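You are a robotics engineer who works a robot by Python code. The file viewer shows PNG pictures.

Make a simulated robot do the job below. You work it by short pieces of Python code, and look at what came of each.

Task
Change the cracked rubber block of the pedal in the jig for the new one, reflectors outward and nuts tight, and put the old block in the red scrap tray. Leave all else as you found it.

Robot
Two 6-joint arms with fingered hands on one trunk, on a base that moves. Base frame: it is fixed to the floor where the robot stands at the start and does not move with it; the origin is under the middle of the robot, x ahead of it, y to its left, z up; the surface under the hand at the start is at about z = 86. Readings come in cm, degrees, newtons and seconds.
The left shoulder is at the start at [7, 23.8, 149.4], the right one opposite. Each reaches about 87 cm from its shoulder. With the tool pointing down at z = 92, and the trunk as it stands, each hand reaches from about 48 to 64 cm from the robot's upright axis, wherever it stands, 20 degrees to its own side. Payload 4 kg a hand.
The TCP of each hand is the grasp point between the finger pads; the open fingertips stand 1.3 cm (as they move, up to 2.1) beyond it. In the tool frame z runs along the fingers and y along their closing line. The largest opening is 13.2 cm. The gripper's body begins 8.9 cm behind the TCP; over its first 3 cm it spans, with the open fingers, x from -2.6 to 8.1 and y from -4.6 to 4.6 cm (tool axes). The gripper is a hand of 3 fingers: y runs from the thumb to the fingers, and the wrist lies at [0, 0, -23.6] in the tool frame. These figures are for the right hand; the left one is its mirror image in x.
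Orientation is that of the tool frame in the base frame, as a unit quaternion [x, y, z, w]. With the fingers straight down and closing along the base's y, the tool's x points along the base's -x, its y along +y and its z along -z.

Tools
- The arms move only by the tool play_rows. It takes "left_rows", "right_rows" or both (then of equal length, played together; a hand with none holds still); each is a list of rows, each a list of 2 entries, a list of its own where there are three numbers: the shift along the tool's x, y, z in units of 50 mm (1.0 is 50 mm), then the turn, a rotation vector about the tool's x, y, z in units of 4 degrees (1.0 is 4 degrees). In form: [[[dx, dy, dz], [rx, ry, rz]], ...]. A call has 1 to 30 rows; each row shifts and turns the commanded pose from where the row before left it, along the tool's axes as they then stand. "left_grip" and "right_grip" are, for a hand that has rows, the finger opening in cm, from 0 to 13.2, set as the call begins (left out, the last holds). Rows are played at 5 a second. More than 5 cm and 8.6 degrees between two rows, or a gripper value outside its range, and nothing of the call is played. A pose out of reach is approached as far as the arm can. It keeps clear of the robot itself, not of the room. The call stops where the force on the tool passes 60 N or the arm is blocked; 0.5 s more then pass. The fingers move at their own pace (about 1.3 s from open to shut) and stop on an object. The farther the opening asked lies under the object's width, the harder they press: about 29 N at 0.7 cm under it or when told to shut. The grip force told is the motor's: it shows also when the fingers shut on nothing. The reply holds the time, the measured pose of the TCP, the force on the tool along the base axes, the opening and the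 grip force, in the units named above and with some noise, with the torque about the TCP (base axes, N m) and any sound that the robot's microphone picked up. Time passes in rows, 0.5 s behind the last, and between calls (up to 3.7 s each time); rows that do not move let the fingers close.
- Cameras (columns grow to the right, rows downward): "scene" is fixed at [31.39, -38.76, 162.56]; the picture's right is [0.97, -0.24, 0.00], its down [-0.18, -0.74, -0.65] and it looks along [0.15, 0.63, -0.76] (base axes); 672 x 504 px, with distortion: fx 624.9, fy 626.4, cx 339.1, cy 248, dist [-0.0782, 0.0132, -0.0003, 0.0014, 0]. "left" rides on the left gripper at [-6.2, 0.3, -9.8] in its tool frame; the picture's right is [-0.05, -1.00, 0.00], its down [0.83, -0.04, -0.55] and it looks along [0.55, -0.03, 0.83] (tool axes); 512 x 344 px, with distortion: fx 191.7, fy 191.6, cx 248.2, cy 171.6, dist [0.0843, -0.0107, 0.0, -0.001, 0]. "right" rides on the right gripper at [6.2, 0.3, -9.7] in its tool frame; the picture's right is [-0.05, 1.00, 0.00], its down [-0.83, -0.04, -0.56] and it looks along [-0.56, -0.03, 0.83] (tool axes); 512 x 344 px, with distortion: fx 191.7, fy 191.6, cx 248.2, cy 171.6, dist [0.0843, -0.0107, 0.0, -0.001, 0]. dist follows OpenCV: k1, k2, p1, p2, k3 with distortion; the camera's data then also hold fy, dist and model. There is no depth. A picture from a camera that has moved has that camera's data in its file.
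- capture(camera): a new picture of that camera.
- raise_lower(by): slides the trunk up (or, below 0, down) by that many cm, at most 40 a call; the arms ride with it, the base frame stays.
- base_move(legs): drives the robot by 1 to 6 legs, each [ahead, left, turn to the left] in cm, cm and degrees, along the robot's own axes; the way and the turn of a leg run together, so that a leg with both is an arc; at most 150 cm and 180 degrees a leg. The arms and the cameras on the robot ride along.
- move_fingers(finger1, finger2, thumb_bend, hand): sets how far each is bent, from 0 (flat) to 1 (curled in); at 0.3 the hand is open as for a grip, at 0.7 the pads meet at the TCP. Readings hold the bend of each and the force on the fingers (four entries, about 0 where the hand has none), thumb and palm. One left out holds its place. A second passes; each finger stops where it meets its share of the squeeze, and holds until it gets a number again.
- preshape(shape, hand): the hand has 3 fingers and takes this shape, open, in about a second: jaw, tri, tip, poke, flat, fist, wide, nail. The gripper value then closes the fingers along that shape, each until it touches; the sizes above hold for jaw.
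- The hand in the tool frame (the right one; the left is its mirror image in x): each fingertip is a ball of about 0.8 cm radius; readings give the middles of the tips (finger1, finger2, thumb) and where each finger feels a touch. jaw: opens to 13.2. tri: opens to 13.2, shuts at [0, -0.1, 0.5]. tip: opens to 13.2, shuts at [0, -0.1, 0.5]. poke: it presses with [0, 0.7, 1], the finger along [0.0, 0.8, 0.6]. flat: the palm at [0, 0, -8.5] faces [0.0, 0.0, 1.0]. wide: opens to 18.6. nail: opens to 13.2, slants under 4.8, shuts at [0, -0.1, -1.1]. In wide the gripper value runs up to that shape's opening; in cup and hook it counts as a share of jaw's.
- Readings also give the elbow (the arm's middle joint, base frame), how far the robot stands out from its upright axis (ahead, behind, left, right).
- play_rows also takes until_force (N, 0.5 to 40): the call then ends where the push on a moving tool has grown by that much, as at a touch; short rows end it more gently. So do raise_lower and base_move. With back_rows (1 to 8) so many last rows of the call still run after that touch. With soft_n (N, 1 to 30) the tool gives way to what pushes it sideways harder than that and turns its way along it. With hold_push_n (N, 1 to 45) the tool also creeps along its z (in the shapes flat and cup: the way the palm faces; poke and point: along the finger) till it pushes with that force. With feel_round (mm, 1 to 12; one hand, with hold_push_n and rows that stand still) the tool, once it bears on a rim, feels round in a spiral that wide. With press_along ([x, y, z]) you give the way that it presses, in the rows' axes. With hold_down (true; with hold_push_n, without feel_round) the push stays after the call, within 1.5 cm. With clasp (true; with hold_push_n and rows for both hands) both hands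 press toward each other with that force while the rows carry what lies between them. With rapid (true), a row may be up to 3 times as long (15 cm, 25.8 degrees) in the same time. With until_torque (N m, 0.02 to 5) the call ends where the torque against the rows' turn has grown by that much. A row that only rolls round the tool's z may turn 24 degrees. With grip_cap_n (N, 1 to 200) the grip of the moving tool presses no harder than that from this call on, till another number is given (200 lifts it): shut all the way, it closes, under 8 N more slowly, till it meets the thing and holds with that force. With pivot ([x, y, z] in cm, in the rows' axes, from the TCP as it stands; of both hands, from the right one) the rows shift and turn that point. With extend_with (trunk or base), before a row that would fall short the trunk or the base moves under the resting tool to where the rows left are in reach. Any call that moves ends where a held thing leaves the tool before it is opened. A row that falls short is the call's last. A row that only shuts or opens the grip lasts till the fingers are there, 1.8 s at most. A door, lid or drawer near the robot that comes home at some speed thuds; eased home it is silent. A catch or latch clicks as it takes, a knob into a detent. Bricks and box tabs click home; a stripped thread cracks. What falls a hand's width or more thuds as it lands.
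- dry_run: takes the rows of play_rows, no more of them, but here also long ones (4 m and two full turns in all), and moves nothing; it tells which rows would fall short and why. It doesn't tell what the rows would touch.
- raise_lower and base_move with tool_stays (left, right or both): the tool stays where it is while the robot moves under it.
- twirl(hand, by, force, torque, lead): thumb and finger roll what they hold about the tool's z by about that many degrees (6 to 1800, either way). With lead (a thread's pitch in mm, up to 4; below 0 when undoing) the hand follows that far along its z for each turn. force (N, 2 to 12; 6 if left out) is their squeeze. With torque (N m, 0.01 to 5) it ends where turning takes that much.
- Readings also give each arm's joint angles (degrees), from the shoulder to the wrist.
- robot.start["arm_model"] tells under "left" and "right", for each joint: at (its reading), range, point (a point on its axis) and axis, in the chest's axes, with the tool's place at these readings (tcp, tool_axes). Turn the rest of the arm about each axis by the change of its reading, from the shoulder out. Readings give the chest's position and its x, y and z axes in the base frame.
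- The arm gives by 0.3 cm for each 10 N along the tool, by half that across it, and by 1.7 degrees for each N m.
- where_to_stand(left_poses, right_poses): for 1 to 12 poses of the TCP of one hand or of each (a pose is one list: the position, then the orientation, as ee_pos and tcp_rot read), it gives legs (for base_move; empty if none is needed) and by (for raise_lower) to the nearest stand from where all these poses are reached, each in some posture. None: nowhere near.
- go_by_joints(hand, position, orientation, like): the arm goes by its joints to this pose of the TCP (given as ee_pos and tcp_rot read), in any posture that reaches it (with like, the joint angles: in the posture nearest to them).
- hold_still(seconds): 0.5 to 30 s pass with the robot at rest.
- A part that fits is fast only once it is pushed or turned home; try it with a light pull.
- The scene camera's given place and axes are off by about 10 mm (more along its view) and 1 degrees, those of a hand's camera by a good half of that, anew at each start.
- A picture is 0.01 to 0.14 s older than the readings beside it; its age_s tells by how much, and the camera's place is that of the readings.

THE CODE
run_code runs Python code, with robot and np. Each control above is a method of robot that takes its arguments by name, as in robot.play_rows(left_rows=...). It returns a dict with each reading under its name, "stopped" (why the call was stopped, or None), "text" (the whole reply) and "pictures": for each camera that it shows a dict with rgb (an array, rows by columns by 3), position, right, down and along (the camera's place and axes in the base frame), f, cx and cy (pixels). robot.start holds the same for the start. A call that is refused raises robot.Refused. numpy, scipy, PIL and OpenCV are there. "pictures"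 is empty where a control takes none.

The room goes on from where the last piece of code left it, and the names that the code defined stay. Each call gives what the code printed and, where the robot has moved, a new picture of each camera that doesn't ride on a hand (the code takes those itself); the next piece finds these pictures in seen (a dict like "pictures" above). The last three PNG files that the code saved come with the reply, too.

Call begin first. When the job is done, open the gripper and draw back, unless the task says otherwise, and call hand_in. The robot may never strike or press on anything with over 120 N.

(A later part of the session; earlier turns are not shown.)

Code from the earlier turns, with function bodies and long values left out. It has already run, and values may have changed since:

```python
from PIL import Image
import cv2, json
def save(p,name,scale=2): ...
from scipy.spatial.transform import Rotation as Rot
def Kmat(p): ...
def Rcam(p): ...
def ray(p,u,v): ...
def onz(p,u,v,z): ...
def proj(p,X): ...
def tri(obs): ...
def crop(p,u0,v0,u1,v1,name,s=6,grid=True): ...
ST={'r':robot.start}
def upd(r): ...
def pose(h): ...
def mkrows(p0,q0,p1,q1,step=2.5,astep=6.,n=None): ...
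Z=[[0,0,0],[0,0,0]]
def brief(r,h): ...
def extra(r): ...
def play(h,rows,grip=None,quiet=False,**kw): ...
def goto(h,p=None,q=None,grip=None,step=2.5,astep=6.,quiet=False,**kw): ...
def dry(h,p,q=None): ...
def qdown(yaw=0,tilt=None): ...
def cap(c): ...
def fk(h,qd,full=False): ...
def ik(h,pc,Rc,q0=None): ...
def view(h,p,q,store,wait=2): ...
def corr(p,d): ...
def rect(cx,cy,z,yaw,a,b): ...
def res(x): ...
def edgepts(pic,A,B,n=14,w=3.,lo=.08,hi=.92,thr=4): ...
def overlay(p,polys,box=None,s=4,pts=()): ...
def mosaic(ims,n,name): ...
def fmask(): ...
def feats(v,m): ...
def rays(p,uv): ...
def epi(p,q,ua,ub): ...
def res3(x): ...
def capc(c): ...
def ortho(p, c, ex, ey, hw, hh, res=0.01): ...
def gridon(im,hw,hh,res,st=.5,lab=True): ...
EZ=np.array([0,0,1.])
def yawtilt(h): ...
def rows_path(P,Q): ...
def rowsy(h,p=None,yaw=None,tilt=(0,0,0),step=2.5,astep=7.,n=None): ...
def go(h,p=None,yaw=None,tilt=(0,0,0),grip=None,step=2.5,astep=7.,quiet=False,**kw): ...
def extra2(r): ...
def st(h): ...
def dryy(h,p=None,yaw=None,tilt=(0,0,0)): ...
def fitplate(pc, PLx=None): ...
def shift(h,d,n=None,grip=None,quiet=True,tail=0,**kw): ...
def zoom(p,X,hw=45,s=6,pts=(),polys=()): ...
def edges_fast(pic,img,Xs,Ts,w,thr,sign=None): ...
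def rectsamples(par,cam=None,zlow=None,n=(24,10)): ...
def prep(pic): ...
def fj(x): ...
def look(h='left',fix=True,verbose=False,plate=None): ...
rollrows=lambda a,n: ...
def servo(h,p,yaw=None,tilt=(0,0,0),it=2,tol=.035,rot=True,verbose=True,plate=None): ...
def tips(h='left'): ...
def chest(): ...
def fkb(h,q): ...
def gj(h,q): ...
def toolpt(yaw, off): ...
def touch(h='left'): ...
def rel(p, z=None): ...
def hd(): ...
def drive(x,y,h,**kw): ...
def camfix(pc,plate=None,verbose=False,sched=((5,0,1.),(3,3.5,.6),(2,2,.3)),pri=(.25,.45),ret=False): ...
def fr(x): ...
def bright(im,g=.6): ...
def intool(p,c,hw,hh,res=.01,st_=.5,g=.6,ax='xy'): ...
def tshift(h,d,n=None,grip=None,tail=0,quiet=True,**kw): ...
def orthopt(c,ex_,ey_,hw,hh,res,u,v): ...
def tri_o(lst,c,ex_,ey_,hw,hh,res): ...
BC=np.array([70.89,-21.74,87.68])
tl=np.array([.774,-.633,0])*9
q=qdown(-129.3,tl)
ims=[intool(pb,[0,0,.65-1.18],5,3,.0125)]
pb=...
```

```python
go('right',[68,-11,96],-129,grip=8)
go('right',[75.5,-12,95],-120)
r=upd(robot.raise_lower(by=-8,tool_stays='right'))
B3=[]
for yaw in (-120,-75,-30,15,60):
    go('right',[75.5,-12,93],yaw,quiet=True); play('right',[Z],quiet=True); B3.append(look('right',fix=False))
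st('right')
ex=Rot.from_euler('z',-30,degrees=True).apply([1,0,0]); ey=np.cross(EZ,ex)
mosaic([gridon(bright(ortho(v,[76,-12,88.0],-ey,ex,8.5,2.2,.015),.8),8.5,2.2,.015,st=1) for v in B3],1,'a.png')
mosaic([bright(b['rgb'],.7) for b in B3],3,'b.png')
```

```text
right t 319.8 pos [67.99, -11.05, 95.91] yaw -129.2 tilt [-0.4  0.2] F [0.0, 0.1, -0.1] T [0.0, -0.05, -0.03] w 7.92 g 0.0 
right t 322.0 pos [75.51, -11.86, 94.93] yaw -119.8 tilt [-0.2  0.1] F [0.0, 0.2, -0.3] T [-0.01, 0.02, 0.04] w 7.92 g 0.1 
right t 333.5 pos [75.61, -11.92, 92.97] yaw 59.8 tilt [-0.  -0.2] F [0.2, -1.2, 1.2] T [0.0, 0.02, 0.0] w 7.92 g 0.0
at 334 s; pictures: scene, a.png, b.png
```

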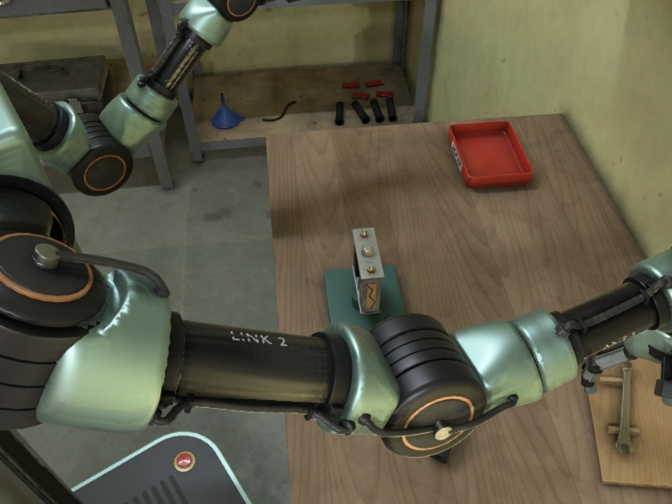

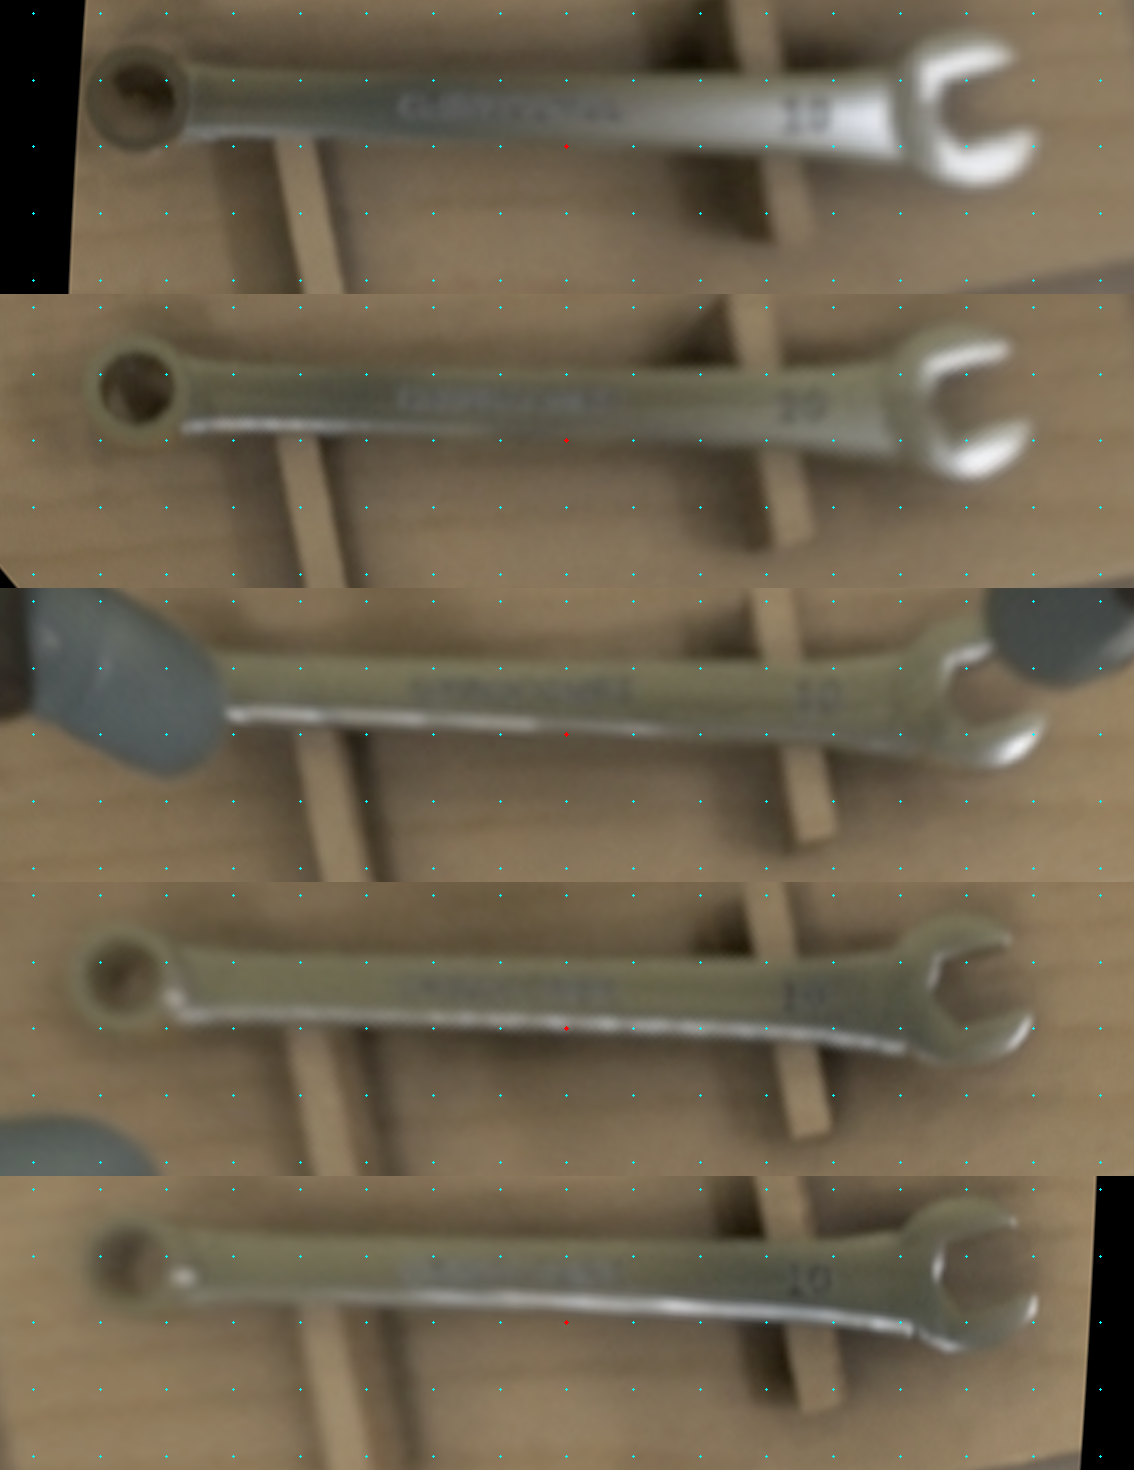

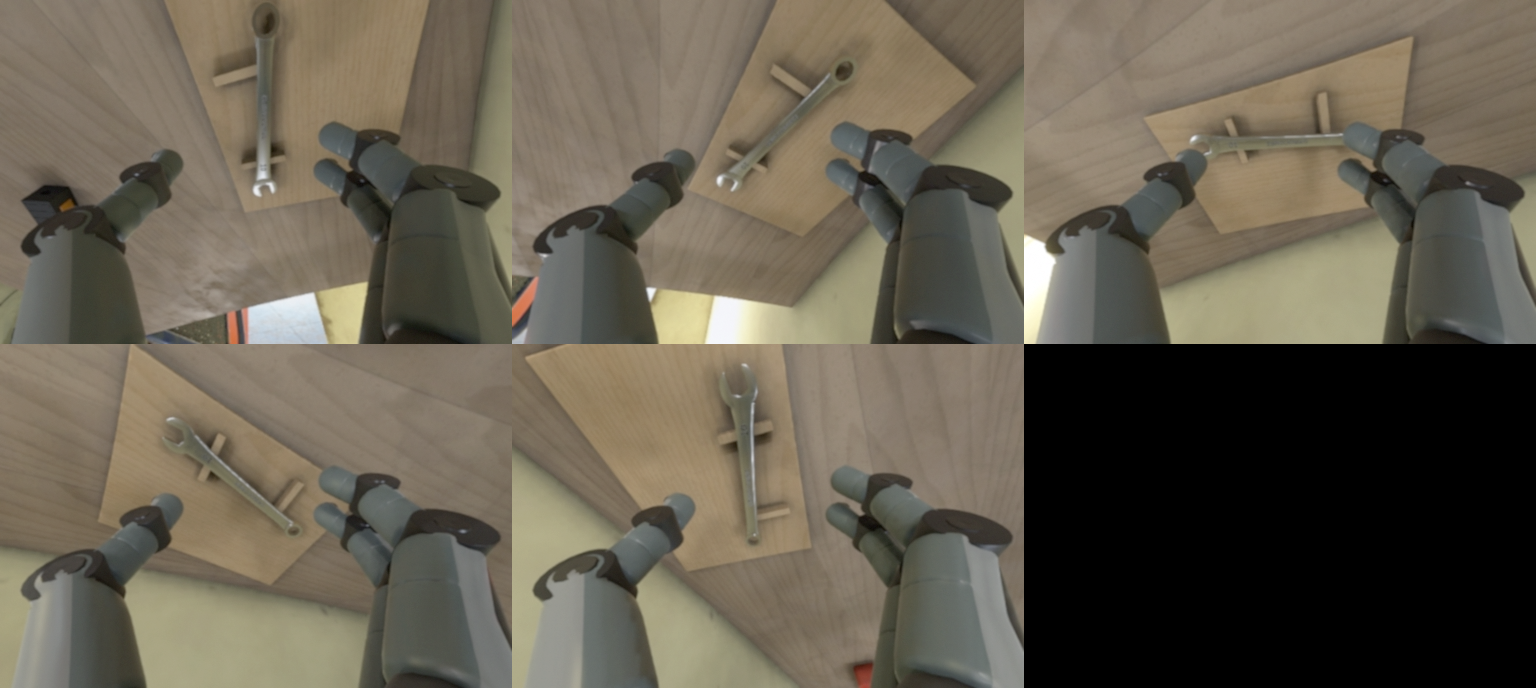

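```python
G=np.array([76,-12,88.0])+0.35*ey+0.63*ex
go('right',G+[0,0,3],58.8,grip=3.2); play('right',[Z]*3,quiet=True)
pb=look('right',fix=False); ims=[intool(pb,[0,0,pb['tcp'][2]-88.0],8,2,.0125,g=.8)]; print(pb['tcp']-G)
r=tshift('right',[0,0,2.0],n=4,until_force=3)
r=tshift('right',[0,0,1.2],n=12,until_force=2.5); st('right'); touch('right')
pb=look('right',fix=False); ims.append(intool(pb,[0,0,pb['tcp'][2]-88.0],8,2,.0125,g=.8)); print(pb['tcp']-G)
mosaic(ims,1,'a.png')
```

```text
right t 334.2 pos [76.68, -12.06, 90.99] yaw 58.9 tilt [-0.1 -0.1] F [-0.2, 1.0, -0.9] T [0.01, 0.01, 0.0] w 5.17 g 1.0 
[-0.12 -0.02  3.12]
right t 338.9 pos [76.74, -12.04, 88.3] yaw 58.9 tilt [-0.1 -0.1] F [0.2, -0.3, 0.3] T [0.03, 0.02, -0.01] w 3.25 g 0.0 stopped in row 9 (right hand): the force on the tool changed by as much as was asked; the commanded pose now lies on the row's line, as far along as the tool got
    right_touch: [[1.06, 2.48, 1.45], -, -]
[ 0.04 -0.09  0.38]
at 339 s; pictures: scene, a.png
```

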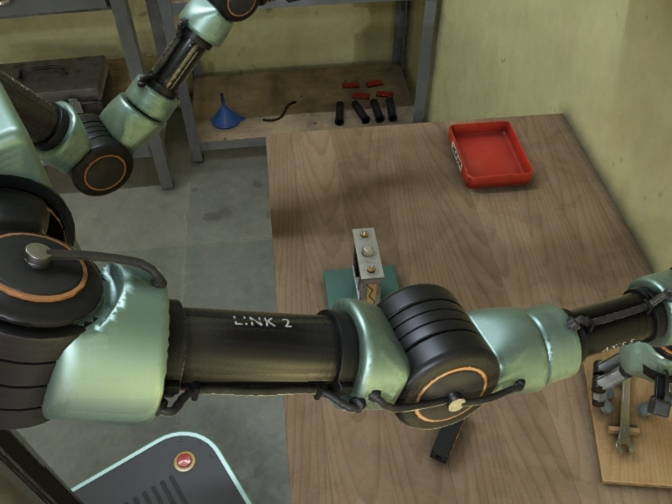

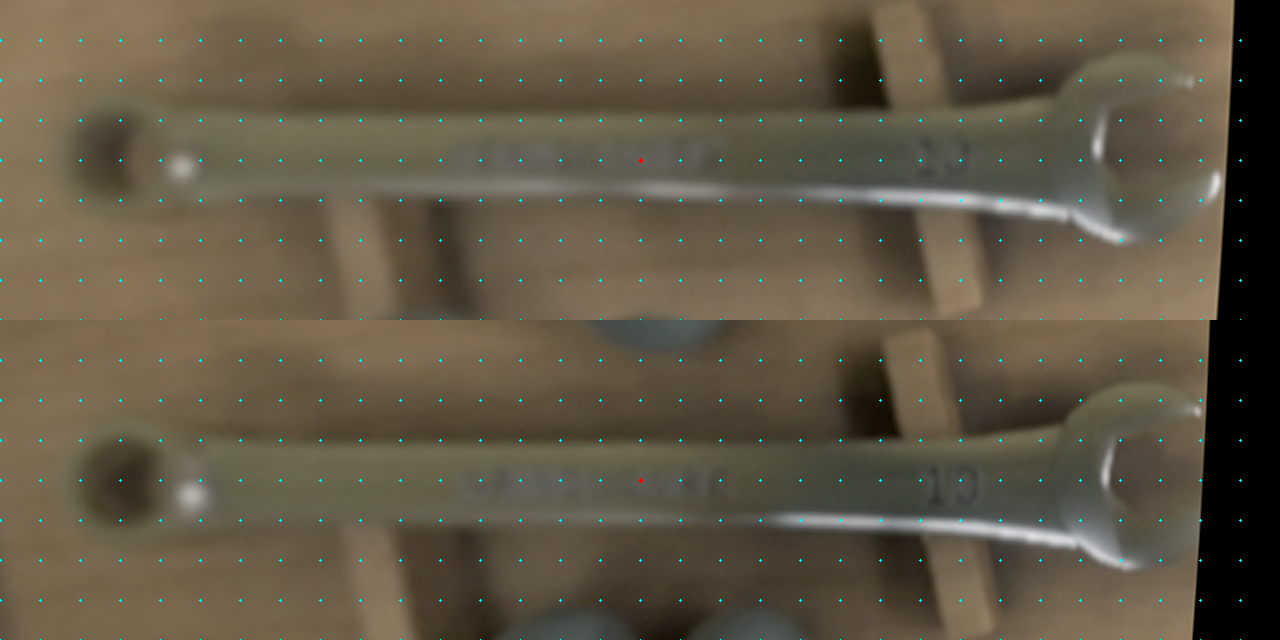

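```python
tshift('right',[.3,.05,-.1])
r=play('right',[Z]*10,0.0,grip_cap_n=12,quiet=True); tips('right'); touch('right')
r=play('right',[Z]*6,0.0,grip_cap_n=22,quiet=True); tips('right'); touch('right')
pb=look('right',fix=False); ims=[intool(pb,[0,0,.2],8,2,.0125,g=.8)]
r=shift('right',[0,0,.8],n=4,tail=2); tips('right'); touch('right')
pb=look('right',fix=False); ims.append(intool(pb,[0,0,.2],8,2,.0125,g=.8))
r=upd(robot.hold_still(seconds=8)); tips('right'); touch('right')
pb=look('right',fix=False); ims.append(intool(pb,[0,0,.2],8,2,.0125,g=.8))
mosaic(ims,1,'a.png')
```

```text
tips [[1.18, 0.25, 0.48], [-1.2, 0.39, 0.5], [0.02, -0.37, 0.33]] ff [0.0, 0.0, 0.0, 0.0, 0.0, 0.0] w 0.0 g 7.0 F [-0.12, -0.08, 0.1] T [0.0, 0.02, -0.02]
   tips [[1.18, 0.25, 0.48], [-1.15, 0.26, 0.42], [0.02, -0.37, 0.33]] ff [0.0, 0.2, 0.0, 0.0, 0.0, 0.0] w 0.0 g 10.5 F [-0.06, 0.12, -0.07] T [0.01, 0.03, 0.03]
   tips [[1.18, 0.25, 0.48], [-1.15, 0.26, 0.42], [0.02, -0.37, 0.33]] ff [0.0, 0.2, 0.0, 0.0, 0.0, 0.1] w 0.0 g 9.4 F [0.3, 0.57, -0.2] T [0.0, 0.0, -0.02]
   tips [[1.18, 0.25, 0.48], [-1.15, 0.26, 0.42], [0.02, -0.37, 0.33]] ff [0.0, 0.1, 0.0, 0.1, 0.0, 0.1] w 0.0 g 10.2 F [-0.06, 0.02, -0.3] T [-0.01, 0.01, 0.0]
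at 354 s; pictures: scene, a.png
```

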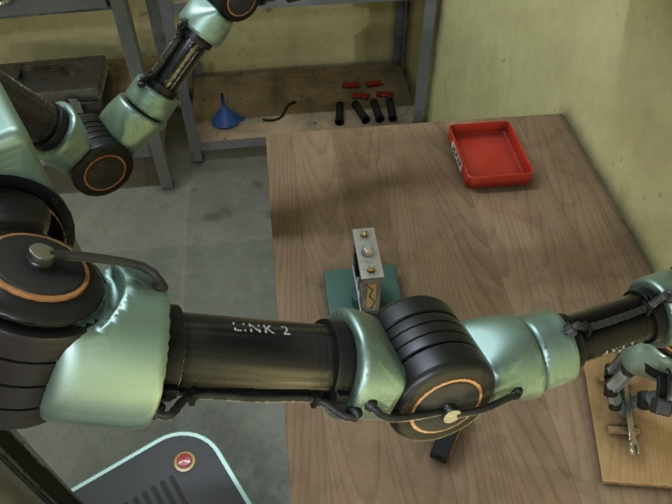

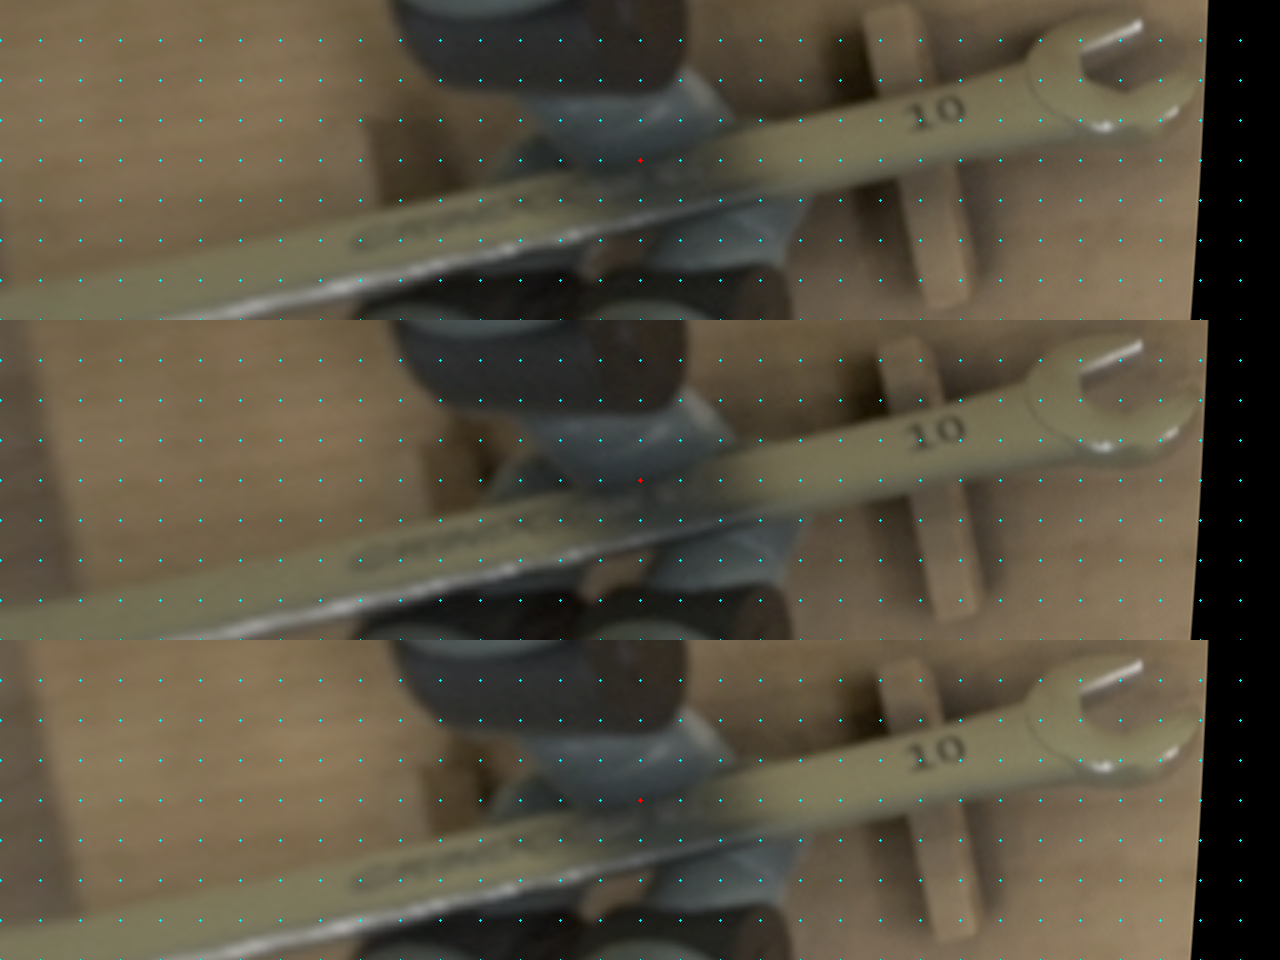

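```python
Image.fromarray(bright(cv2.resize(pb['rgb'][:,100:400],None,fx=3,fy=3,interpolation=cv2.INTER_CUBIC),.7)).save('a.png')
S5=cap('scene'); crop(S5,570,335,672,480,'b.png',6)
```

```text
at 354 s; pictures: a.png, b.png
```

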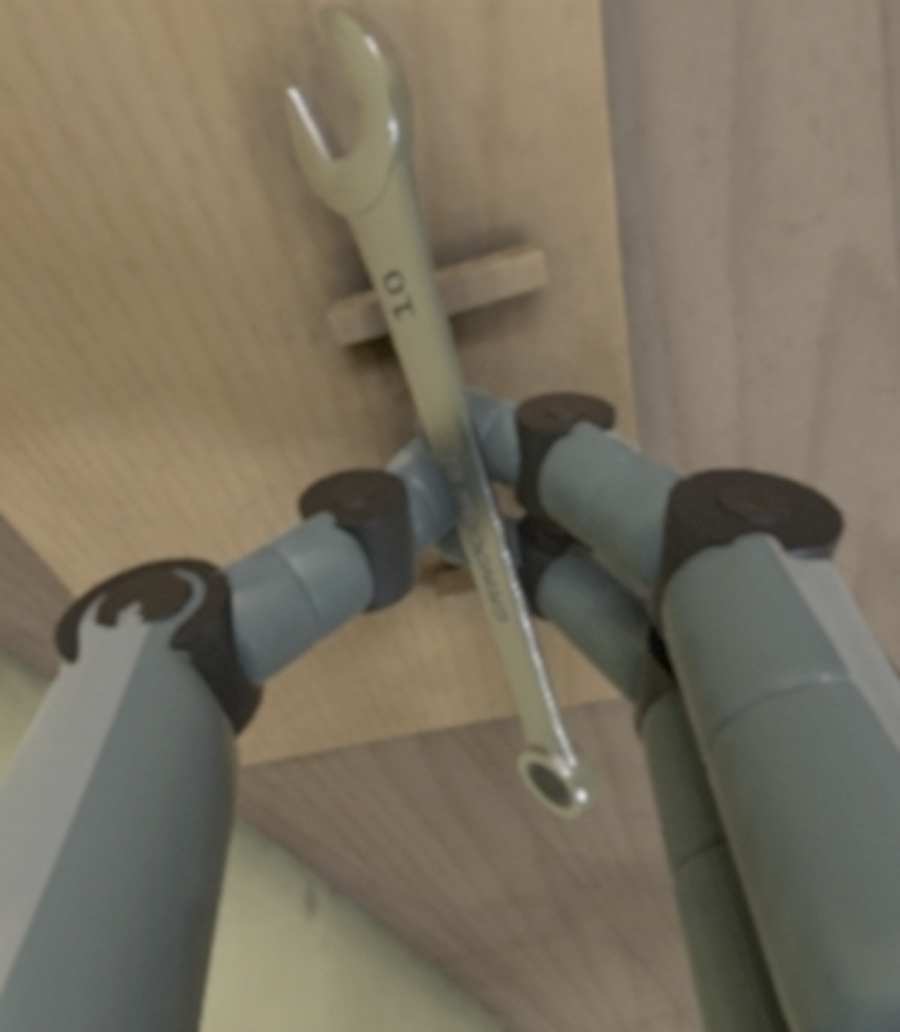

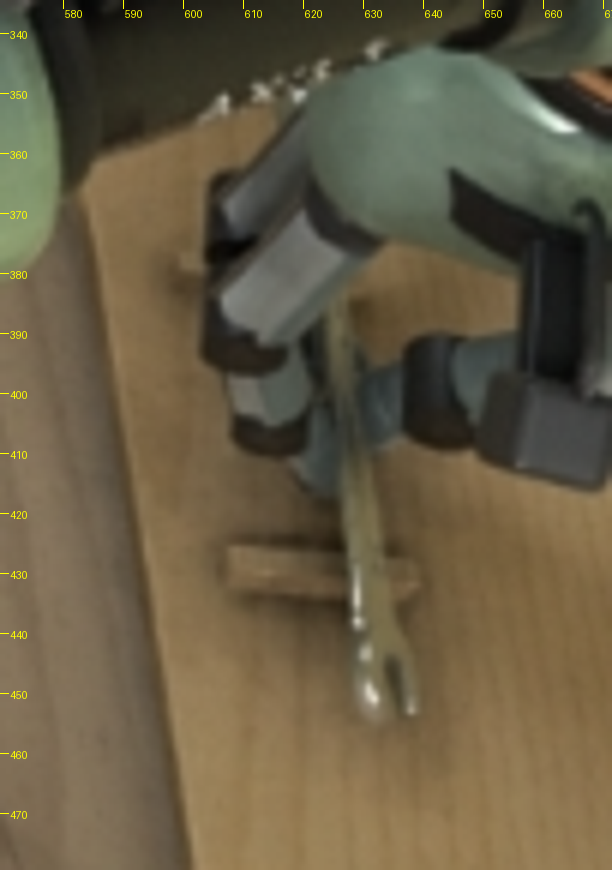

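```python
tshift('right',[0,.5,0],n=4)
tshift('right',[0,0,.6],n=4,tail=1)
ims=[]
for g in (0.1,.45,.8,1.15,1.5,2.0,3.2):
    r=play('right',[Z]*3,g,grip_cap_n=5,quiet=True)
    if g in (.45,1.15,3.2):
        pb=look('right',fix=False); ims.append(intool(pb,[0,0,.4],8,2.5,.0125,g=.8))
mosaic(ims,1,'a.png'); st('right')
```

```text
right t 363.3 pos [76.1, -12.07, 88.61] yaw 58.9 tilt [-0.2 -0.1] F [0.5, 1.2, 0.8] T [-0.03, 0.03, -0.01] w 3.04 g 0.1
at 363 s; pictures: scene, a.png
```

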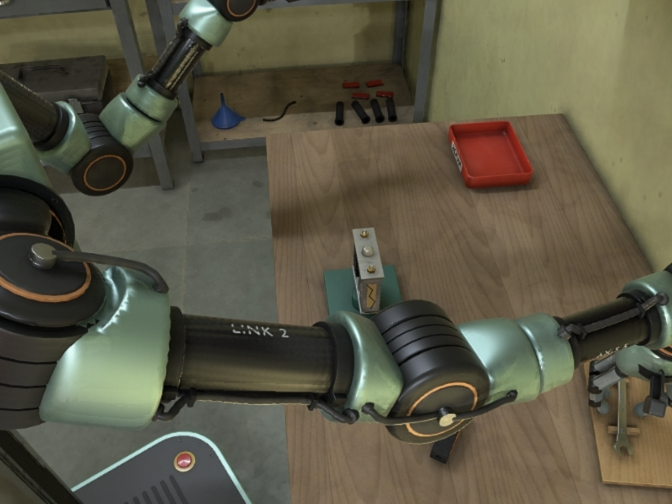

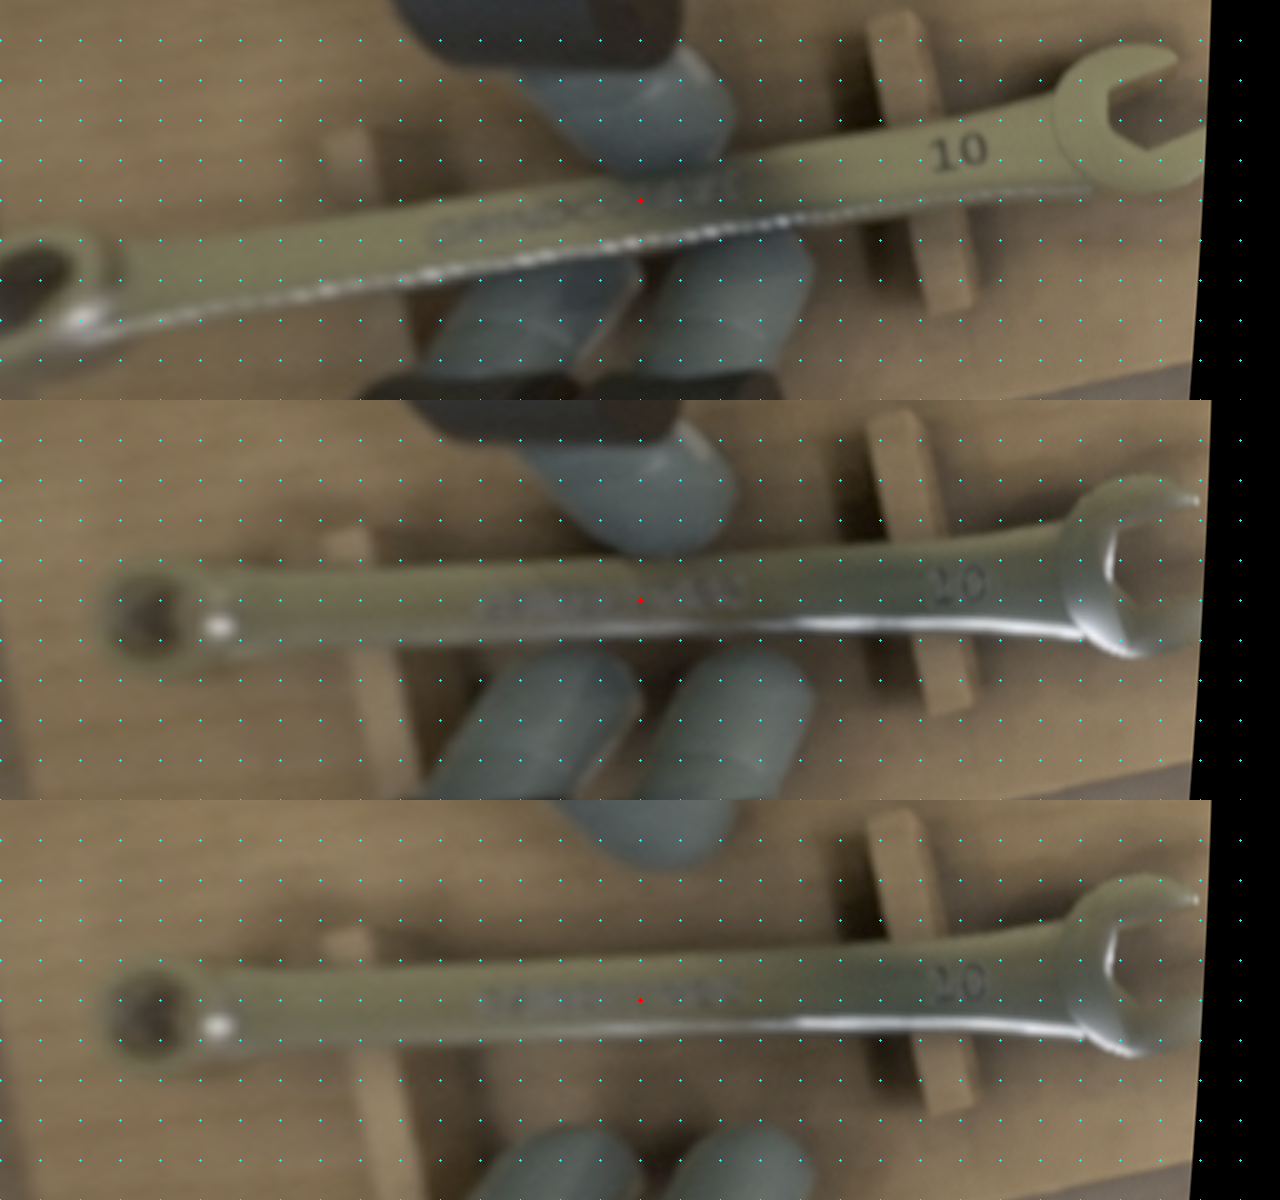

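```python
play('right',[[[.1,0,0],[0,0,0]],[[0,0,0],[0,0,-2.4/4]]],quiet=True)
tshift('right',[0,0,-.45],n=2)
def gettouch(h):
    r=ST['r']; return r.get(h+'_touch')
for k in range(4):
    play('right',[Z]*3,1.8,quiet=True)
    if k: tshift('right',[0,0,.15],n=1,tail=1)
    r=play('right',[Z]*10,0.0,grip_cap_n=2,quiet=True); print(k,r['right_ee_pos']); tips('right'); touch('right')
    pb=look('right',fix=False); ims.append(intool(pb,[0,0,.4],8,2,.0125,g=.8))
mosaic(ims[-4:],1,'a.png')
```

```text
0 [75.91, -12.37, 89.2]
   tips [[1.19, 1.15, 0.52], [-1.24, 0.95, 0.5], [-0.04, -1.08, 0.44]] ff [1.0, 1.0, 0.0, 0.0, 2.3, 0.0] w 0.47 g 2.3 F [-0.04, 0.06, 1.05] T [-0.01, -0.02, -0.04]
    right_touch: [[1.19, 0.5, 0.86], [-1.22, 0.46, 0.85], [0.01, -0.59, 0.95]]
1 [75.7, -12.55, 88.87]
   tips [[1.26, 1.12, 0.54], [-1.19, 1.09, 0.58], [-0.01, -1.29, 0.36]] ff [1.0, 1.1, 0.0, 0.1, 2.0, 0.0] w 0.62 g 1.5 F [-0.22, 0.15, 0.47] T [-0.01, -0.02, 0.02]
    right_touch: [[1.22, 0.36, 0.74], [-1.26, 0.35, 0.71], [0.04, -0.73, 0.81]]
2 [75.86, -12.37, 88.78]
   tips [[1.2, 1.18, 0.55], [-1.2, 1.27, 0.61], [0.0, -1.3, 0.37]] ff [1.1, 1.6, 0.0, 0.0, 2.6, 0.0] w 0.57 g 2.2 F [-0.15, 0.04, 0.3] T [-0.01, -0.02, -0.02]
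    right_touch: [[1.23, 0.51, 0.62], [-1.19, 0.45, 0.66], [0.01, -0.55, 0.57]]
3 [75.96, -12.48, 88.65]
   tips [[1.24, 1.21, 0.5], [-1.18, 1.29, 0.45], [0.02, -1.26, 0.43]] ff [1.2, 0.9, 0.0, 0.0, 2.1, 0.1] w 0.8 g 2.3 F [0.03, 0.03, 0.08] T [0.0, -0.02, -0.01]
    right_touch: [[1.25, 0.6, 0.5], [-1.15, 0.56, 0.51], [0.0, -0.47, 0.48]]
at 383 s; pictures: scene, a.png
```

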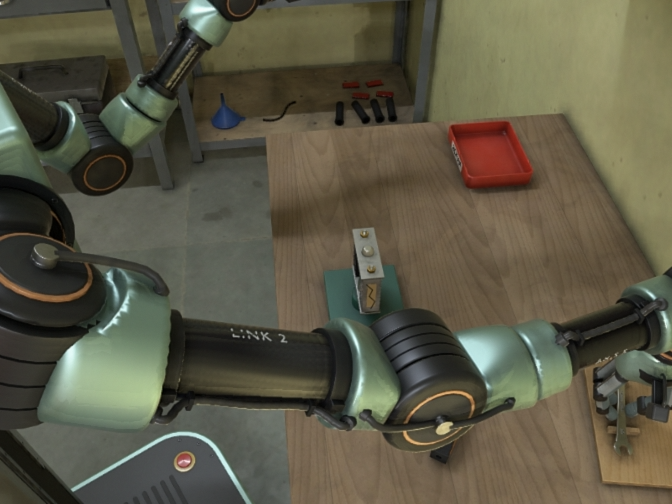

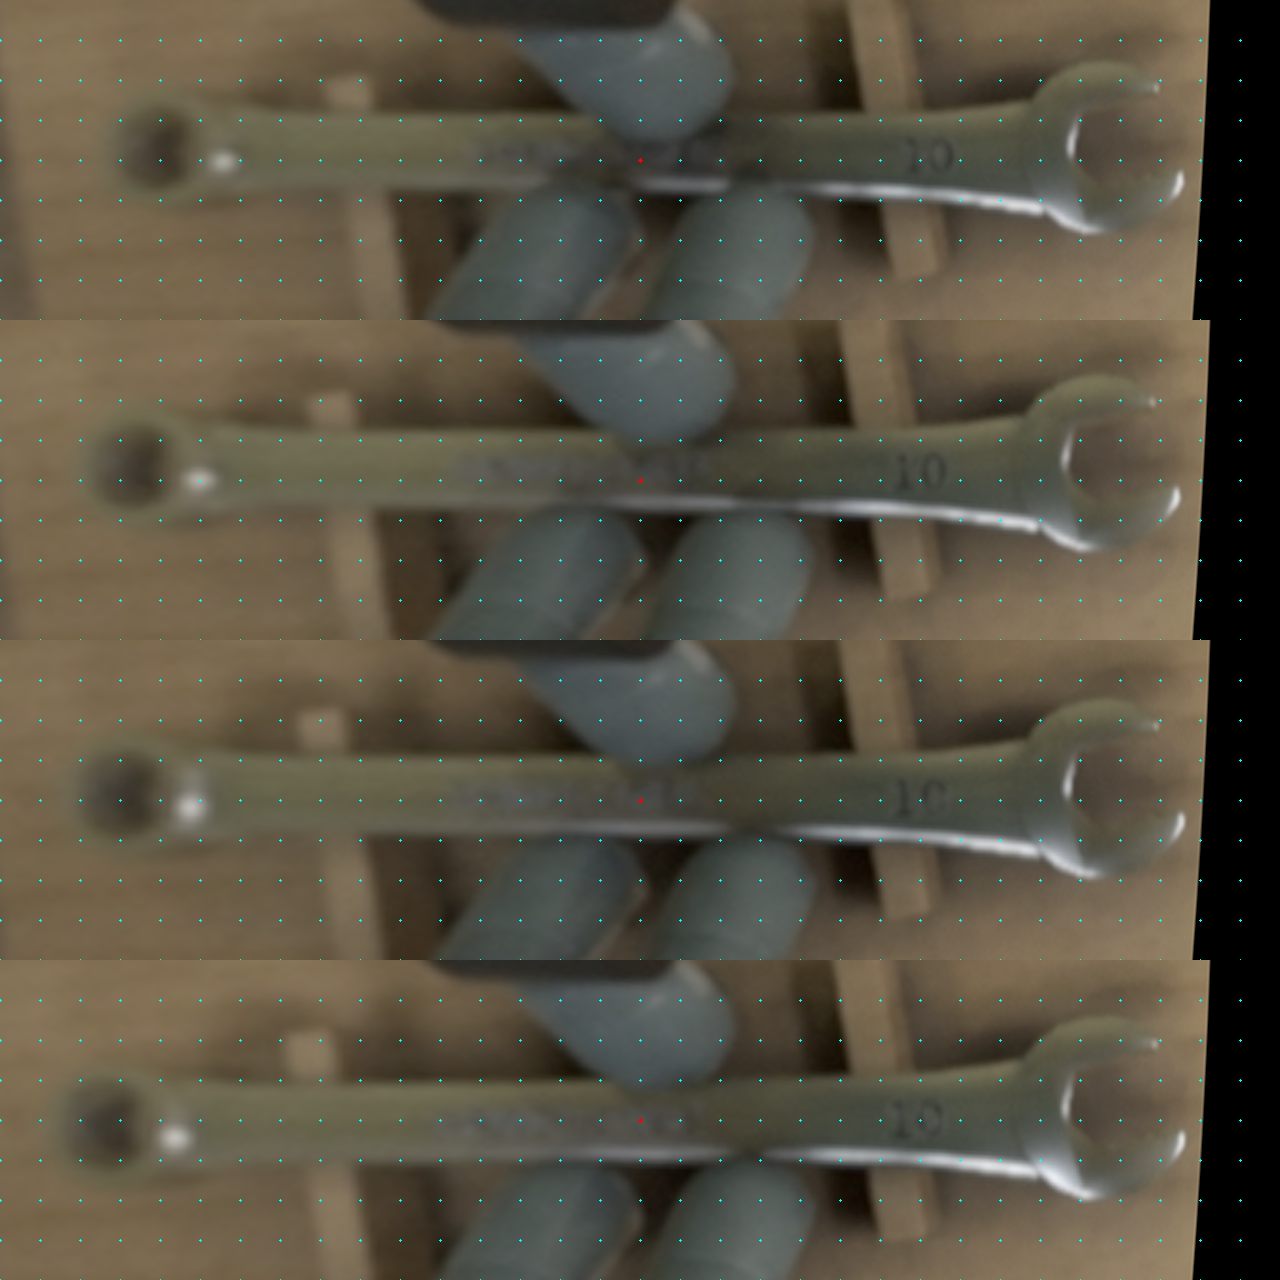

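```python
play('right',[Z]*3,1.8,quiet=True)
tshift('right',[0,0,.1],n=1,tail=1)
r=play('right',[Z]*10,0.0,grip_cap_n=2,quiet=True); tips('right'); touch('right'); print(gettouch('right'))
ims=[]
for cp in (3.5,5,7,10):
    r=play('right',[Z]*5,0.0,grip_cap_n=cp,quiet=True); tips('right'); touch('right')
    pb=look('right',fix=False); ims.append(intool(pb,[0,0,.35],8,2,.0125,g=.8))
    t=gettouch('right')
    if not t or any(a is None for a in t) or max(abs(a[2]-.47) for a in t)>.25: break
mosaic(ims,1,'a.png')
```

```text
tips [[1.19, 1.25, 0.47], [-1.23, 1.14, 0.52], [0.04, -1.35, 0.5]] ff [1.1, 1.1, 0.0, 0.0, 2.2, 0.0] w 0.66 g 1.7 F [-0.04, 0.04, -0.08] T [-0.01, -0.01, -0.01]
    right_touch: [[1.26, 0.51, 0.51], [-1.29, 0.57, 0.56], [0.02, -0.52, 0.43]]
[[1.26, 0.51, 0.51], [-1.29, 0.57, 0.56], [0.02, -0.52, 0.43]]
   tips [[1.19, 1.25, 0.47], [-1.23, 1.14, 0.52], [-0.03, -1.19, 0.44]] ff [1.7, 1.6, 0.0, 0.0, 3.3, 0.0] w 0.69 g 3.6 F [-0.03, -0.14, -0.1] T [0.01, -0.01, -0.02]
    right_touch: [[1.14, 0.4, 0.51], [-1.17, 0.61, 0.45], [0.08, -0.51, 0.44]]
   tips [[1.19, 1.25, 0.47], [-1.23, 1.14, 0.52], [-0.03, -1.19, 0.44]] ff [2.7, 2.4, 0.0, 0.1, 5.0, 0.0] w 0.62 g 5.3 F [0.09, -0.17, -0.07] T [-0.02, 0.0, -0.01]
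    right_touch: [[1.2, 0.45, 0.51], [-1.17, 0.61, 0.42], [-0.09, -0.5, 0.43]]
   tips [[1.2, 1.25, 0.56], [-1.23, 1.14, 0.52], [-0.03, -1.19, 0.44]] ff [3.2, 3.1, 0.0, 0.0, 6.4, 0.1] w 0.59 g 6.5 F [0.31, -0.02, 0.0] T [0.02, 0.0, 0.01]
    right_touch: [[1.24, 0.49, 0.53], [-1.13, 0.59, 0.45], [0.08, -0.53, 0.39]]
   tips [[1.18, 1.09, 0.44], [-1.23, 1.14, 0.52], [-0.03, -1.19, 0.44]] ff [5.2, 5.2, 0.0, 0.0, 10.5, 0.0] w 0.64 g 10.0 F [-0.07, 0.09, -0.16] T [0.01, 0.0, 0.01]
    right_touch: [[1.18, 0.47, 0.44], [-1.22, 0.48, 0.27], [-0.01, -0.51, 0.39]]
at 392 s; pictures: scene, a.png
```

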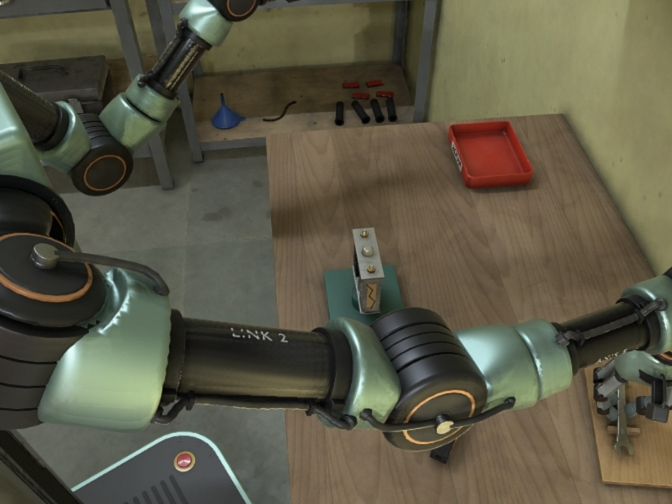

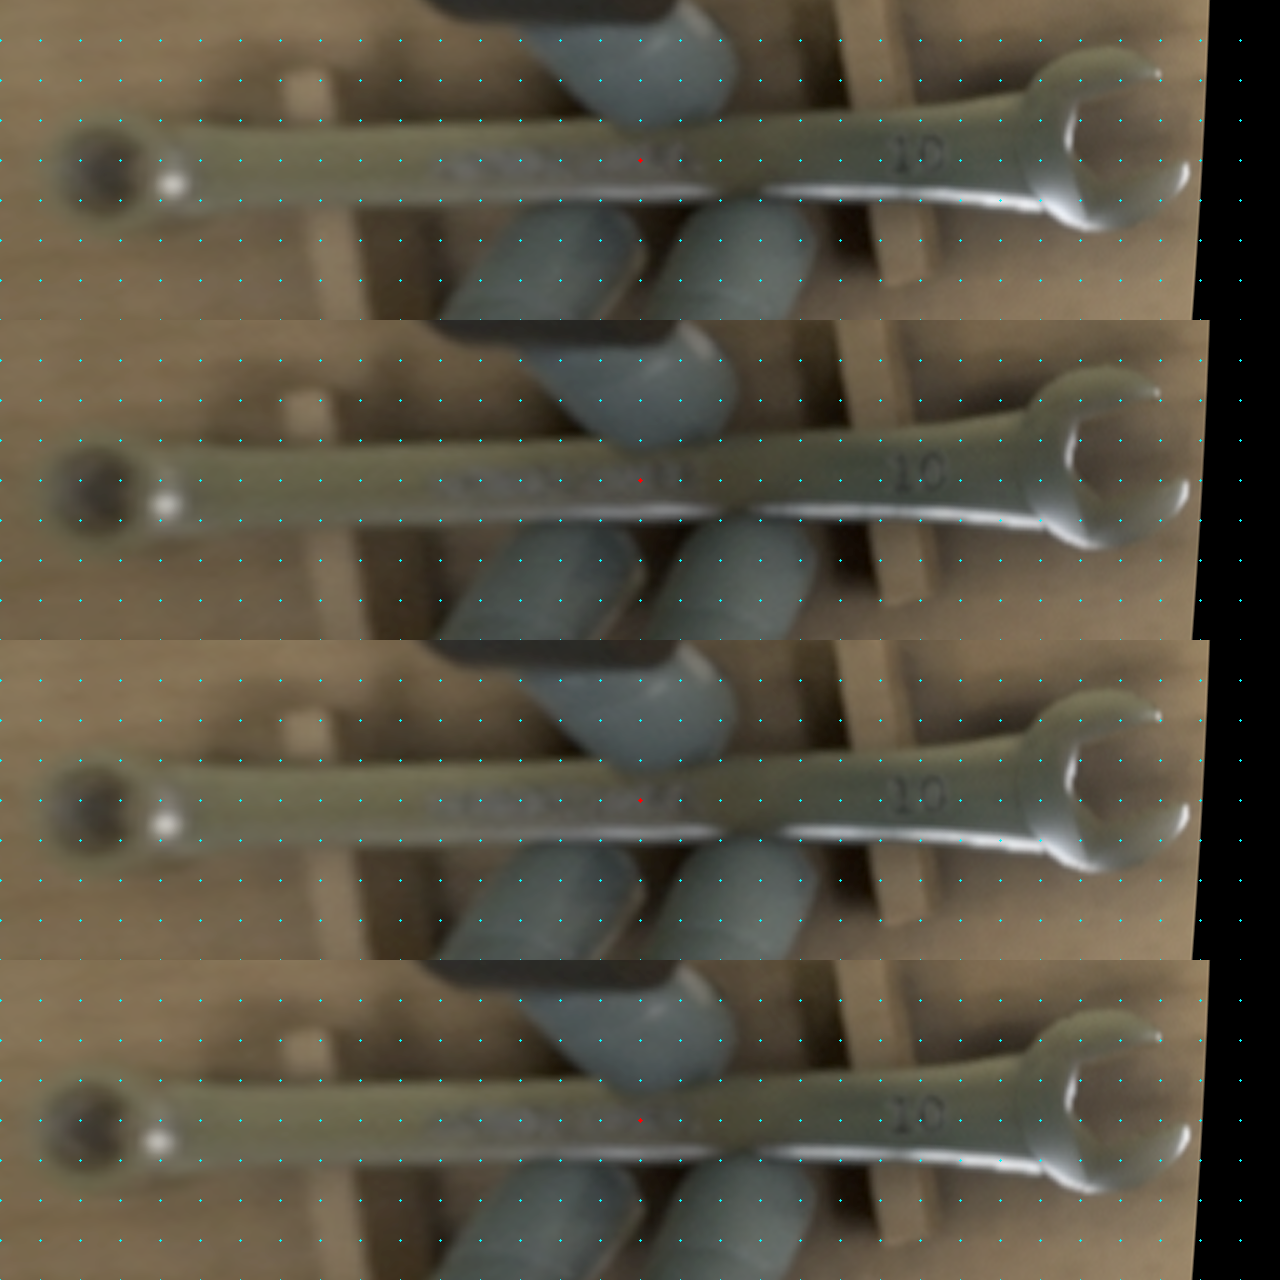

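```python
r=play('right',[Z]*4,0.0,grip_cap_n=3,quiet=True)
play('right',[Z]*3,1.8,quiet=True)
tshift('right',[0,0,-.22],n=1,tail=1)
r=play('right',[Z]*10,0.0,grip_cap_n=2,quiet=True)
def meantouch(h,n=5):
    T=[];Fz=[]
    for i in range(n):
        r=play(h,[Z]*2,quiet=True); t=gettouch(h); Fz.append(r[h+'_mean force'])
        T.append([a if a is not None else [np.nan]*3 for a in (t or [None]*3)])
    T=np.array(T,float).mean(0); print('   touch',T.tolist() and np.round(T,2).tolist(),'ff',r[h+'_finger forces'],'w',r[h+'_width'],'F',np.mean(Fz,0)); return T
ims=[]
for cp in (2,5,9,13,17,21):
    r=play('right',[Z]*5,0.0,grip_cap_n=cp,quiet=True); T=meantouch('right',4)
    pb=look('right',fix=False); ims.append(intool(pb,[0,0,.35],8,1.6,.0125,g=.8))
    if np.isnan(T).any() or T[:,2].min()<.38: break
mosaic(ims,1,'a.png'); tips('right')
```

```text
touch [[1.18, 0.48, 0.58], [-1.19, 0.59, 0.56], [0.04, -0.49, 0.5]] ff [1.8, 1.4, 0.0, 0.0, 3.2, 0.1] w 0.56 F [ 0.16 -0.07 -0.01]
   touch [[1.18, 0.48, 0.68], [-1.18, 0.6, 0.48], [0.01, -0.58, 0.5]] ff [2.6, 2.5, 0.0, 0.0, 5.2, 0.1] w 0.52 F [-0.06  0.01  0.08]
   touch [[1.2, 0.52, 0.62], [-1.24, 0.58, 0.48], [-0.01, -0.47, 0.52]] ff [4.6, 4.5, 0.0, 0.0, 9.1, 0.0] w 0.52 F [ 0.11 -0.02  0.09]
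   touch [[1.2, 0.51, 0.6], [-1.2, 0.6, 0.48], [0.02, -0.51, 0.56]] ff [6.3, 6.1, 0.0, 0.0, 12.3, 0.0] w 0.51 F [ 0.11 -0.12 -0.26]
   touch [[1.19, 0.49, 0.61], [-1.18, 0.57, 0.47], [0.0, -0.61, 0.6]] ff [8.1, 7.9, 0.0, 0.0, 15.8, 0.2] w 0.52 F [-0.13  0.08  0.59]
   touch [[1.19, 0.21, 0.68], [-1.23, 0.33, 0.7], [0.27, -0.52, 0.98]] ff [9.4, 8.9, 0.0, 0.0, 23.5, 0.1] w 0.36 F [-1.86  0.1   7.22]
   tips [[1.14, 0.62, 0.44], [-1.18, 0.66, 0.43], [-0.01, -0.58, 0.23]] ff [9.4, 8.9, 0.0, 0.0, 23.5, 0.1] w 0.36 g 20.6 F [-1.95, 0.12, 7.35] T [0.04, -0.05, 0.02]
at 416 s; pictures: scene, a.png
```

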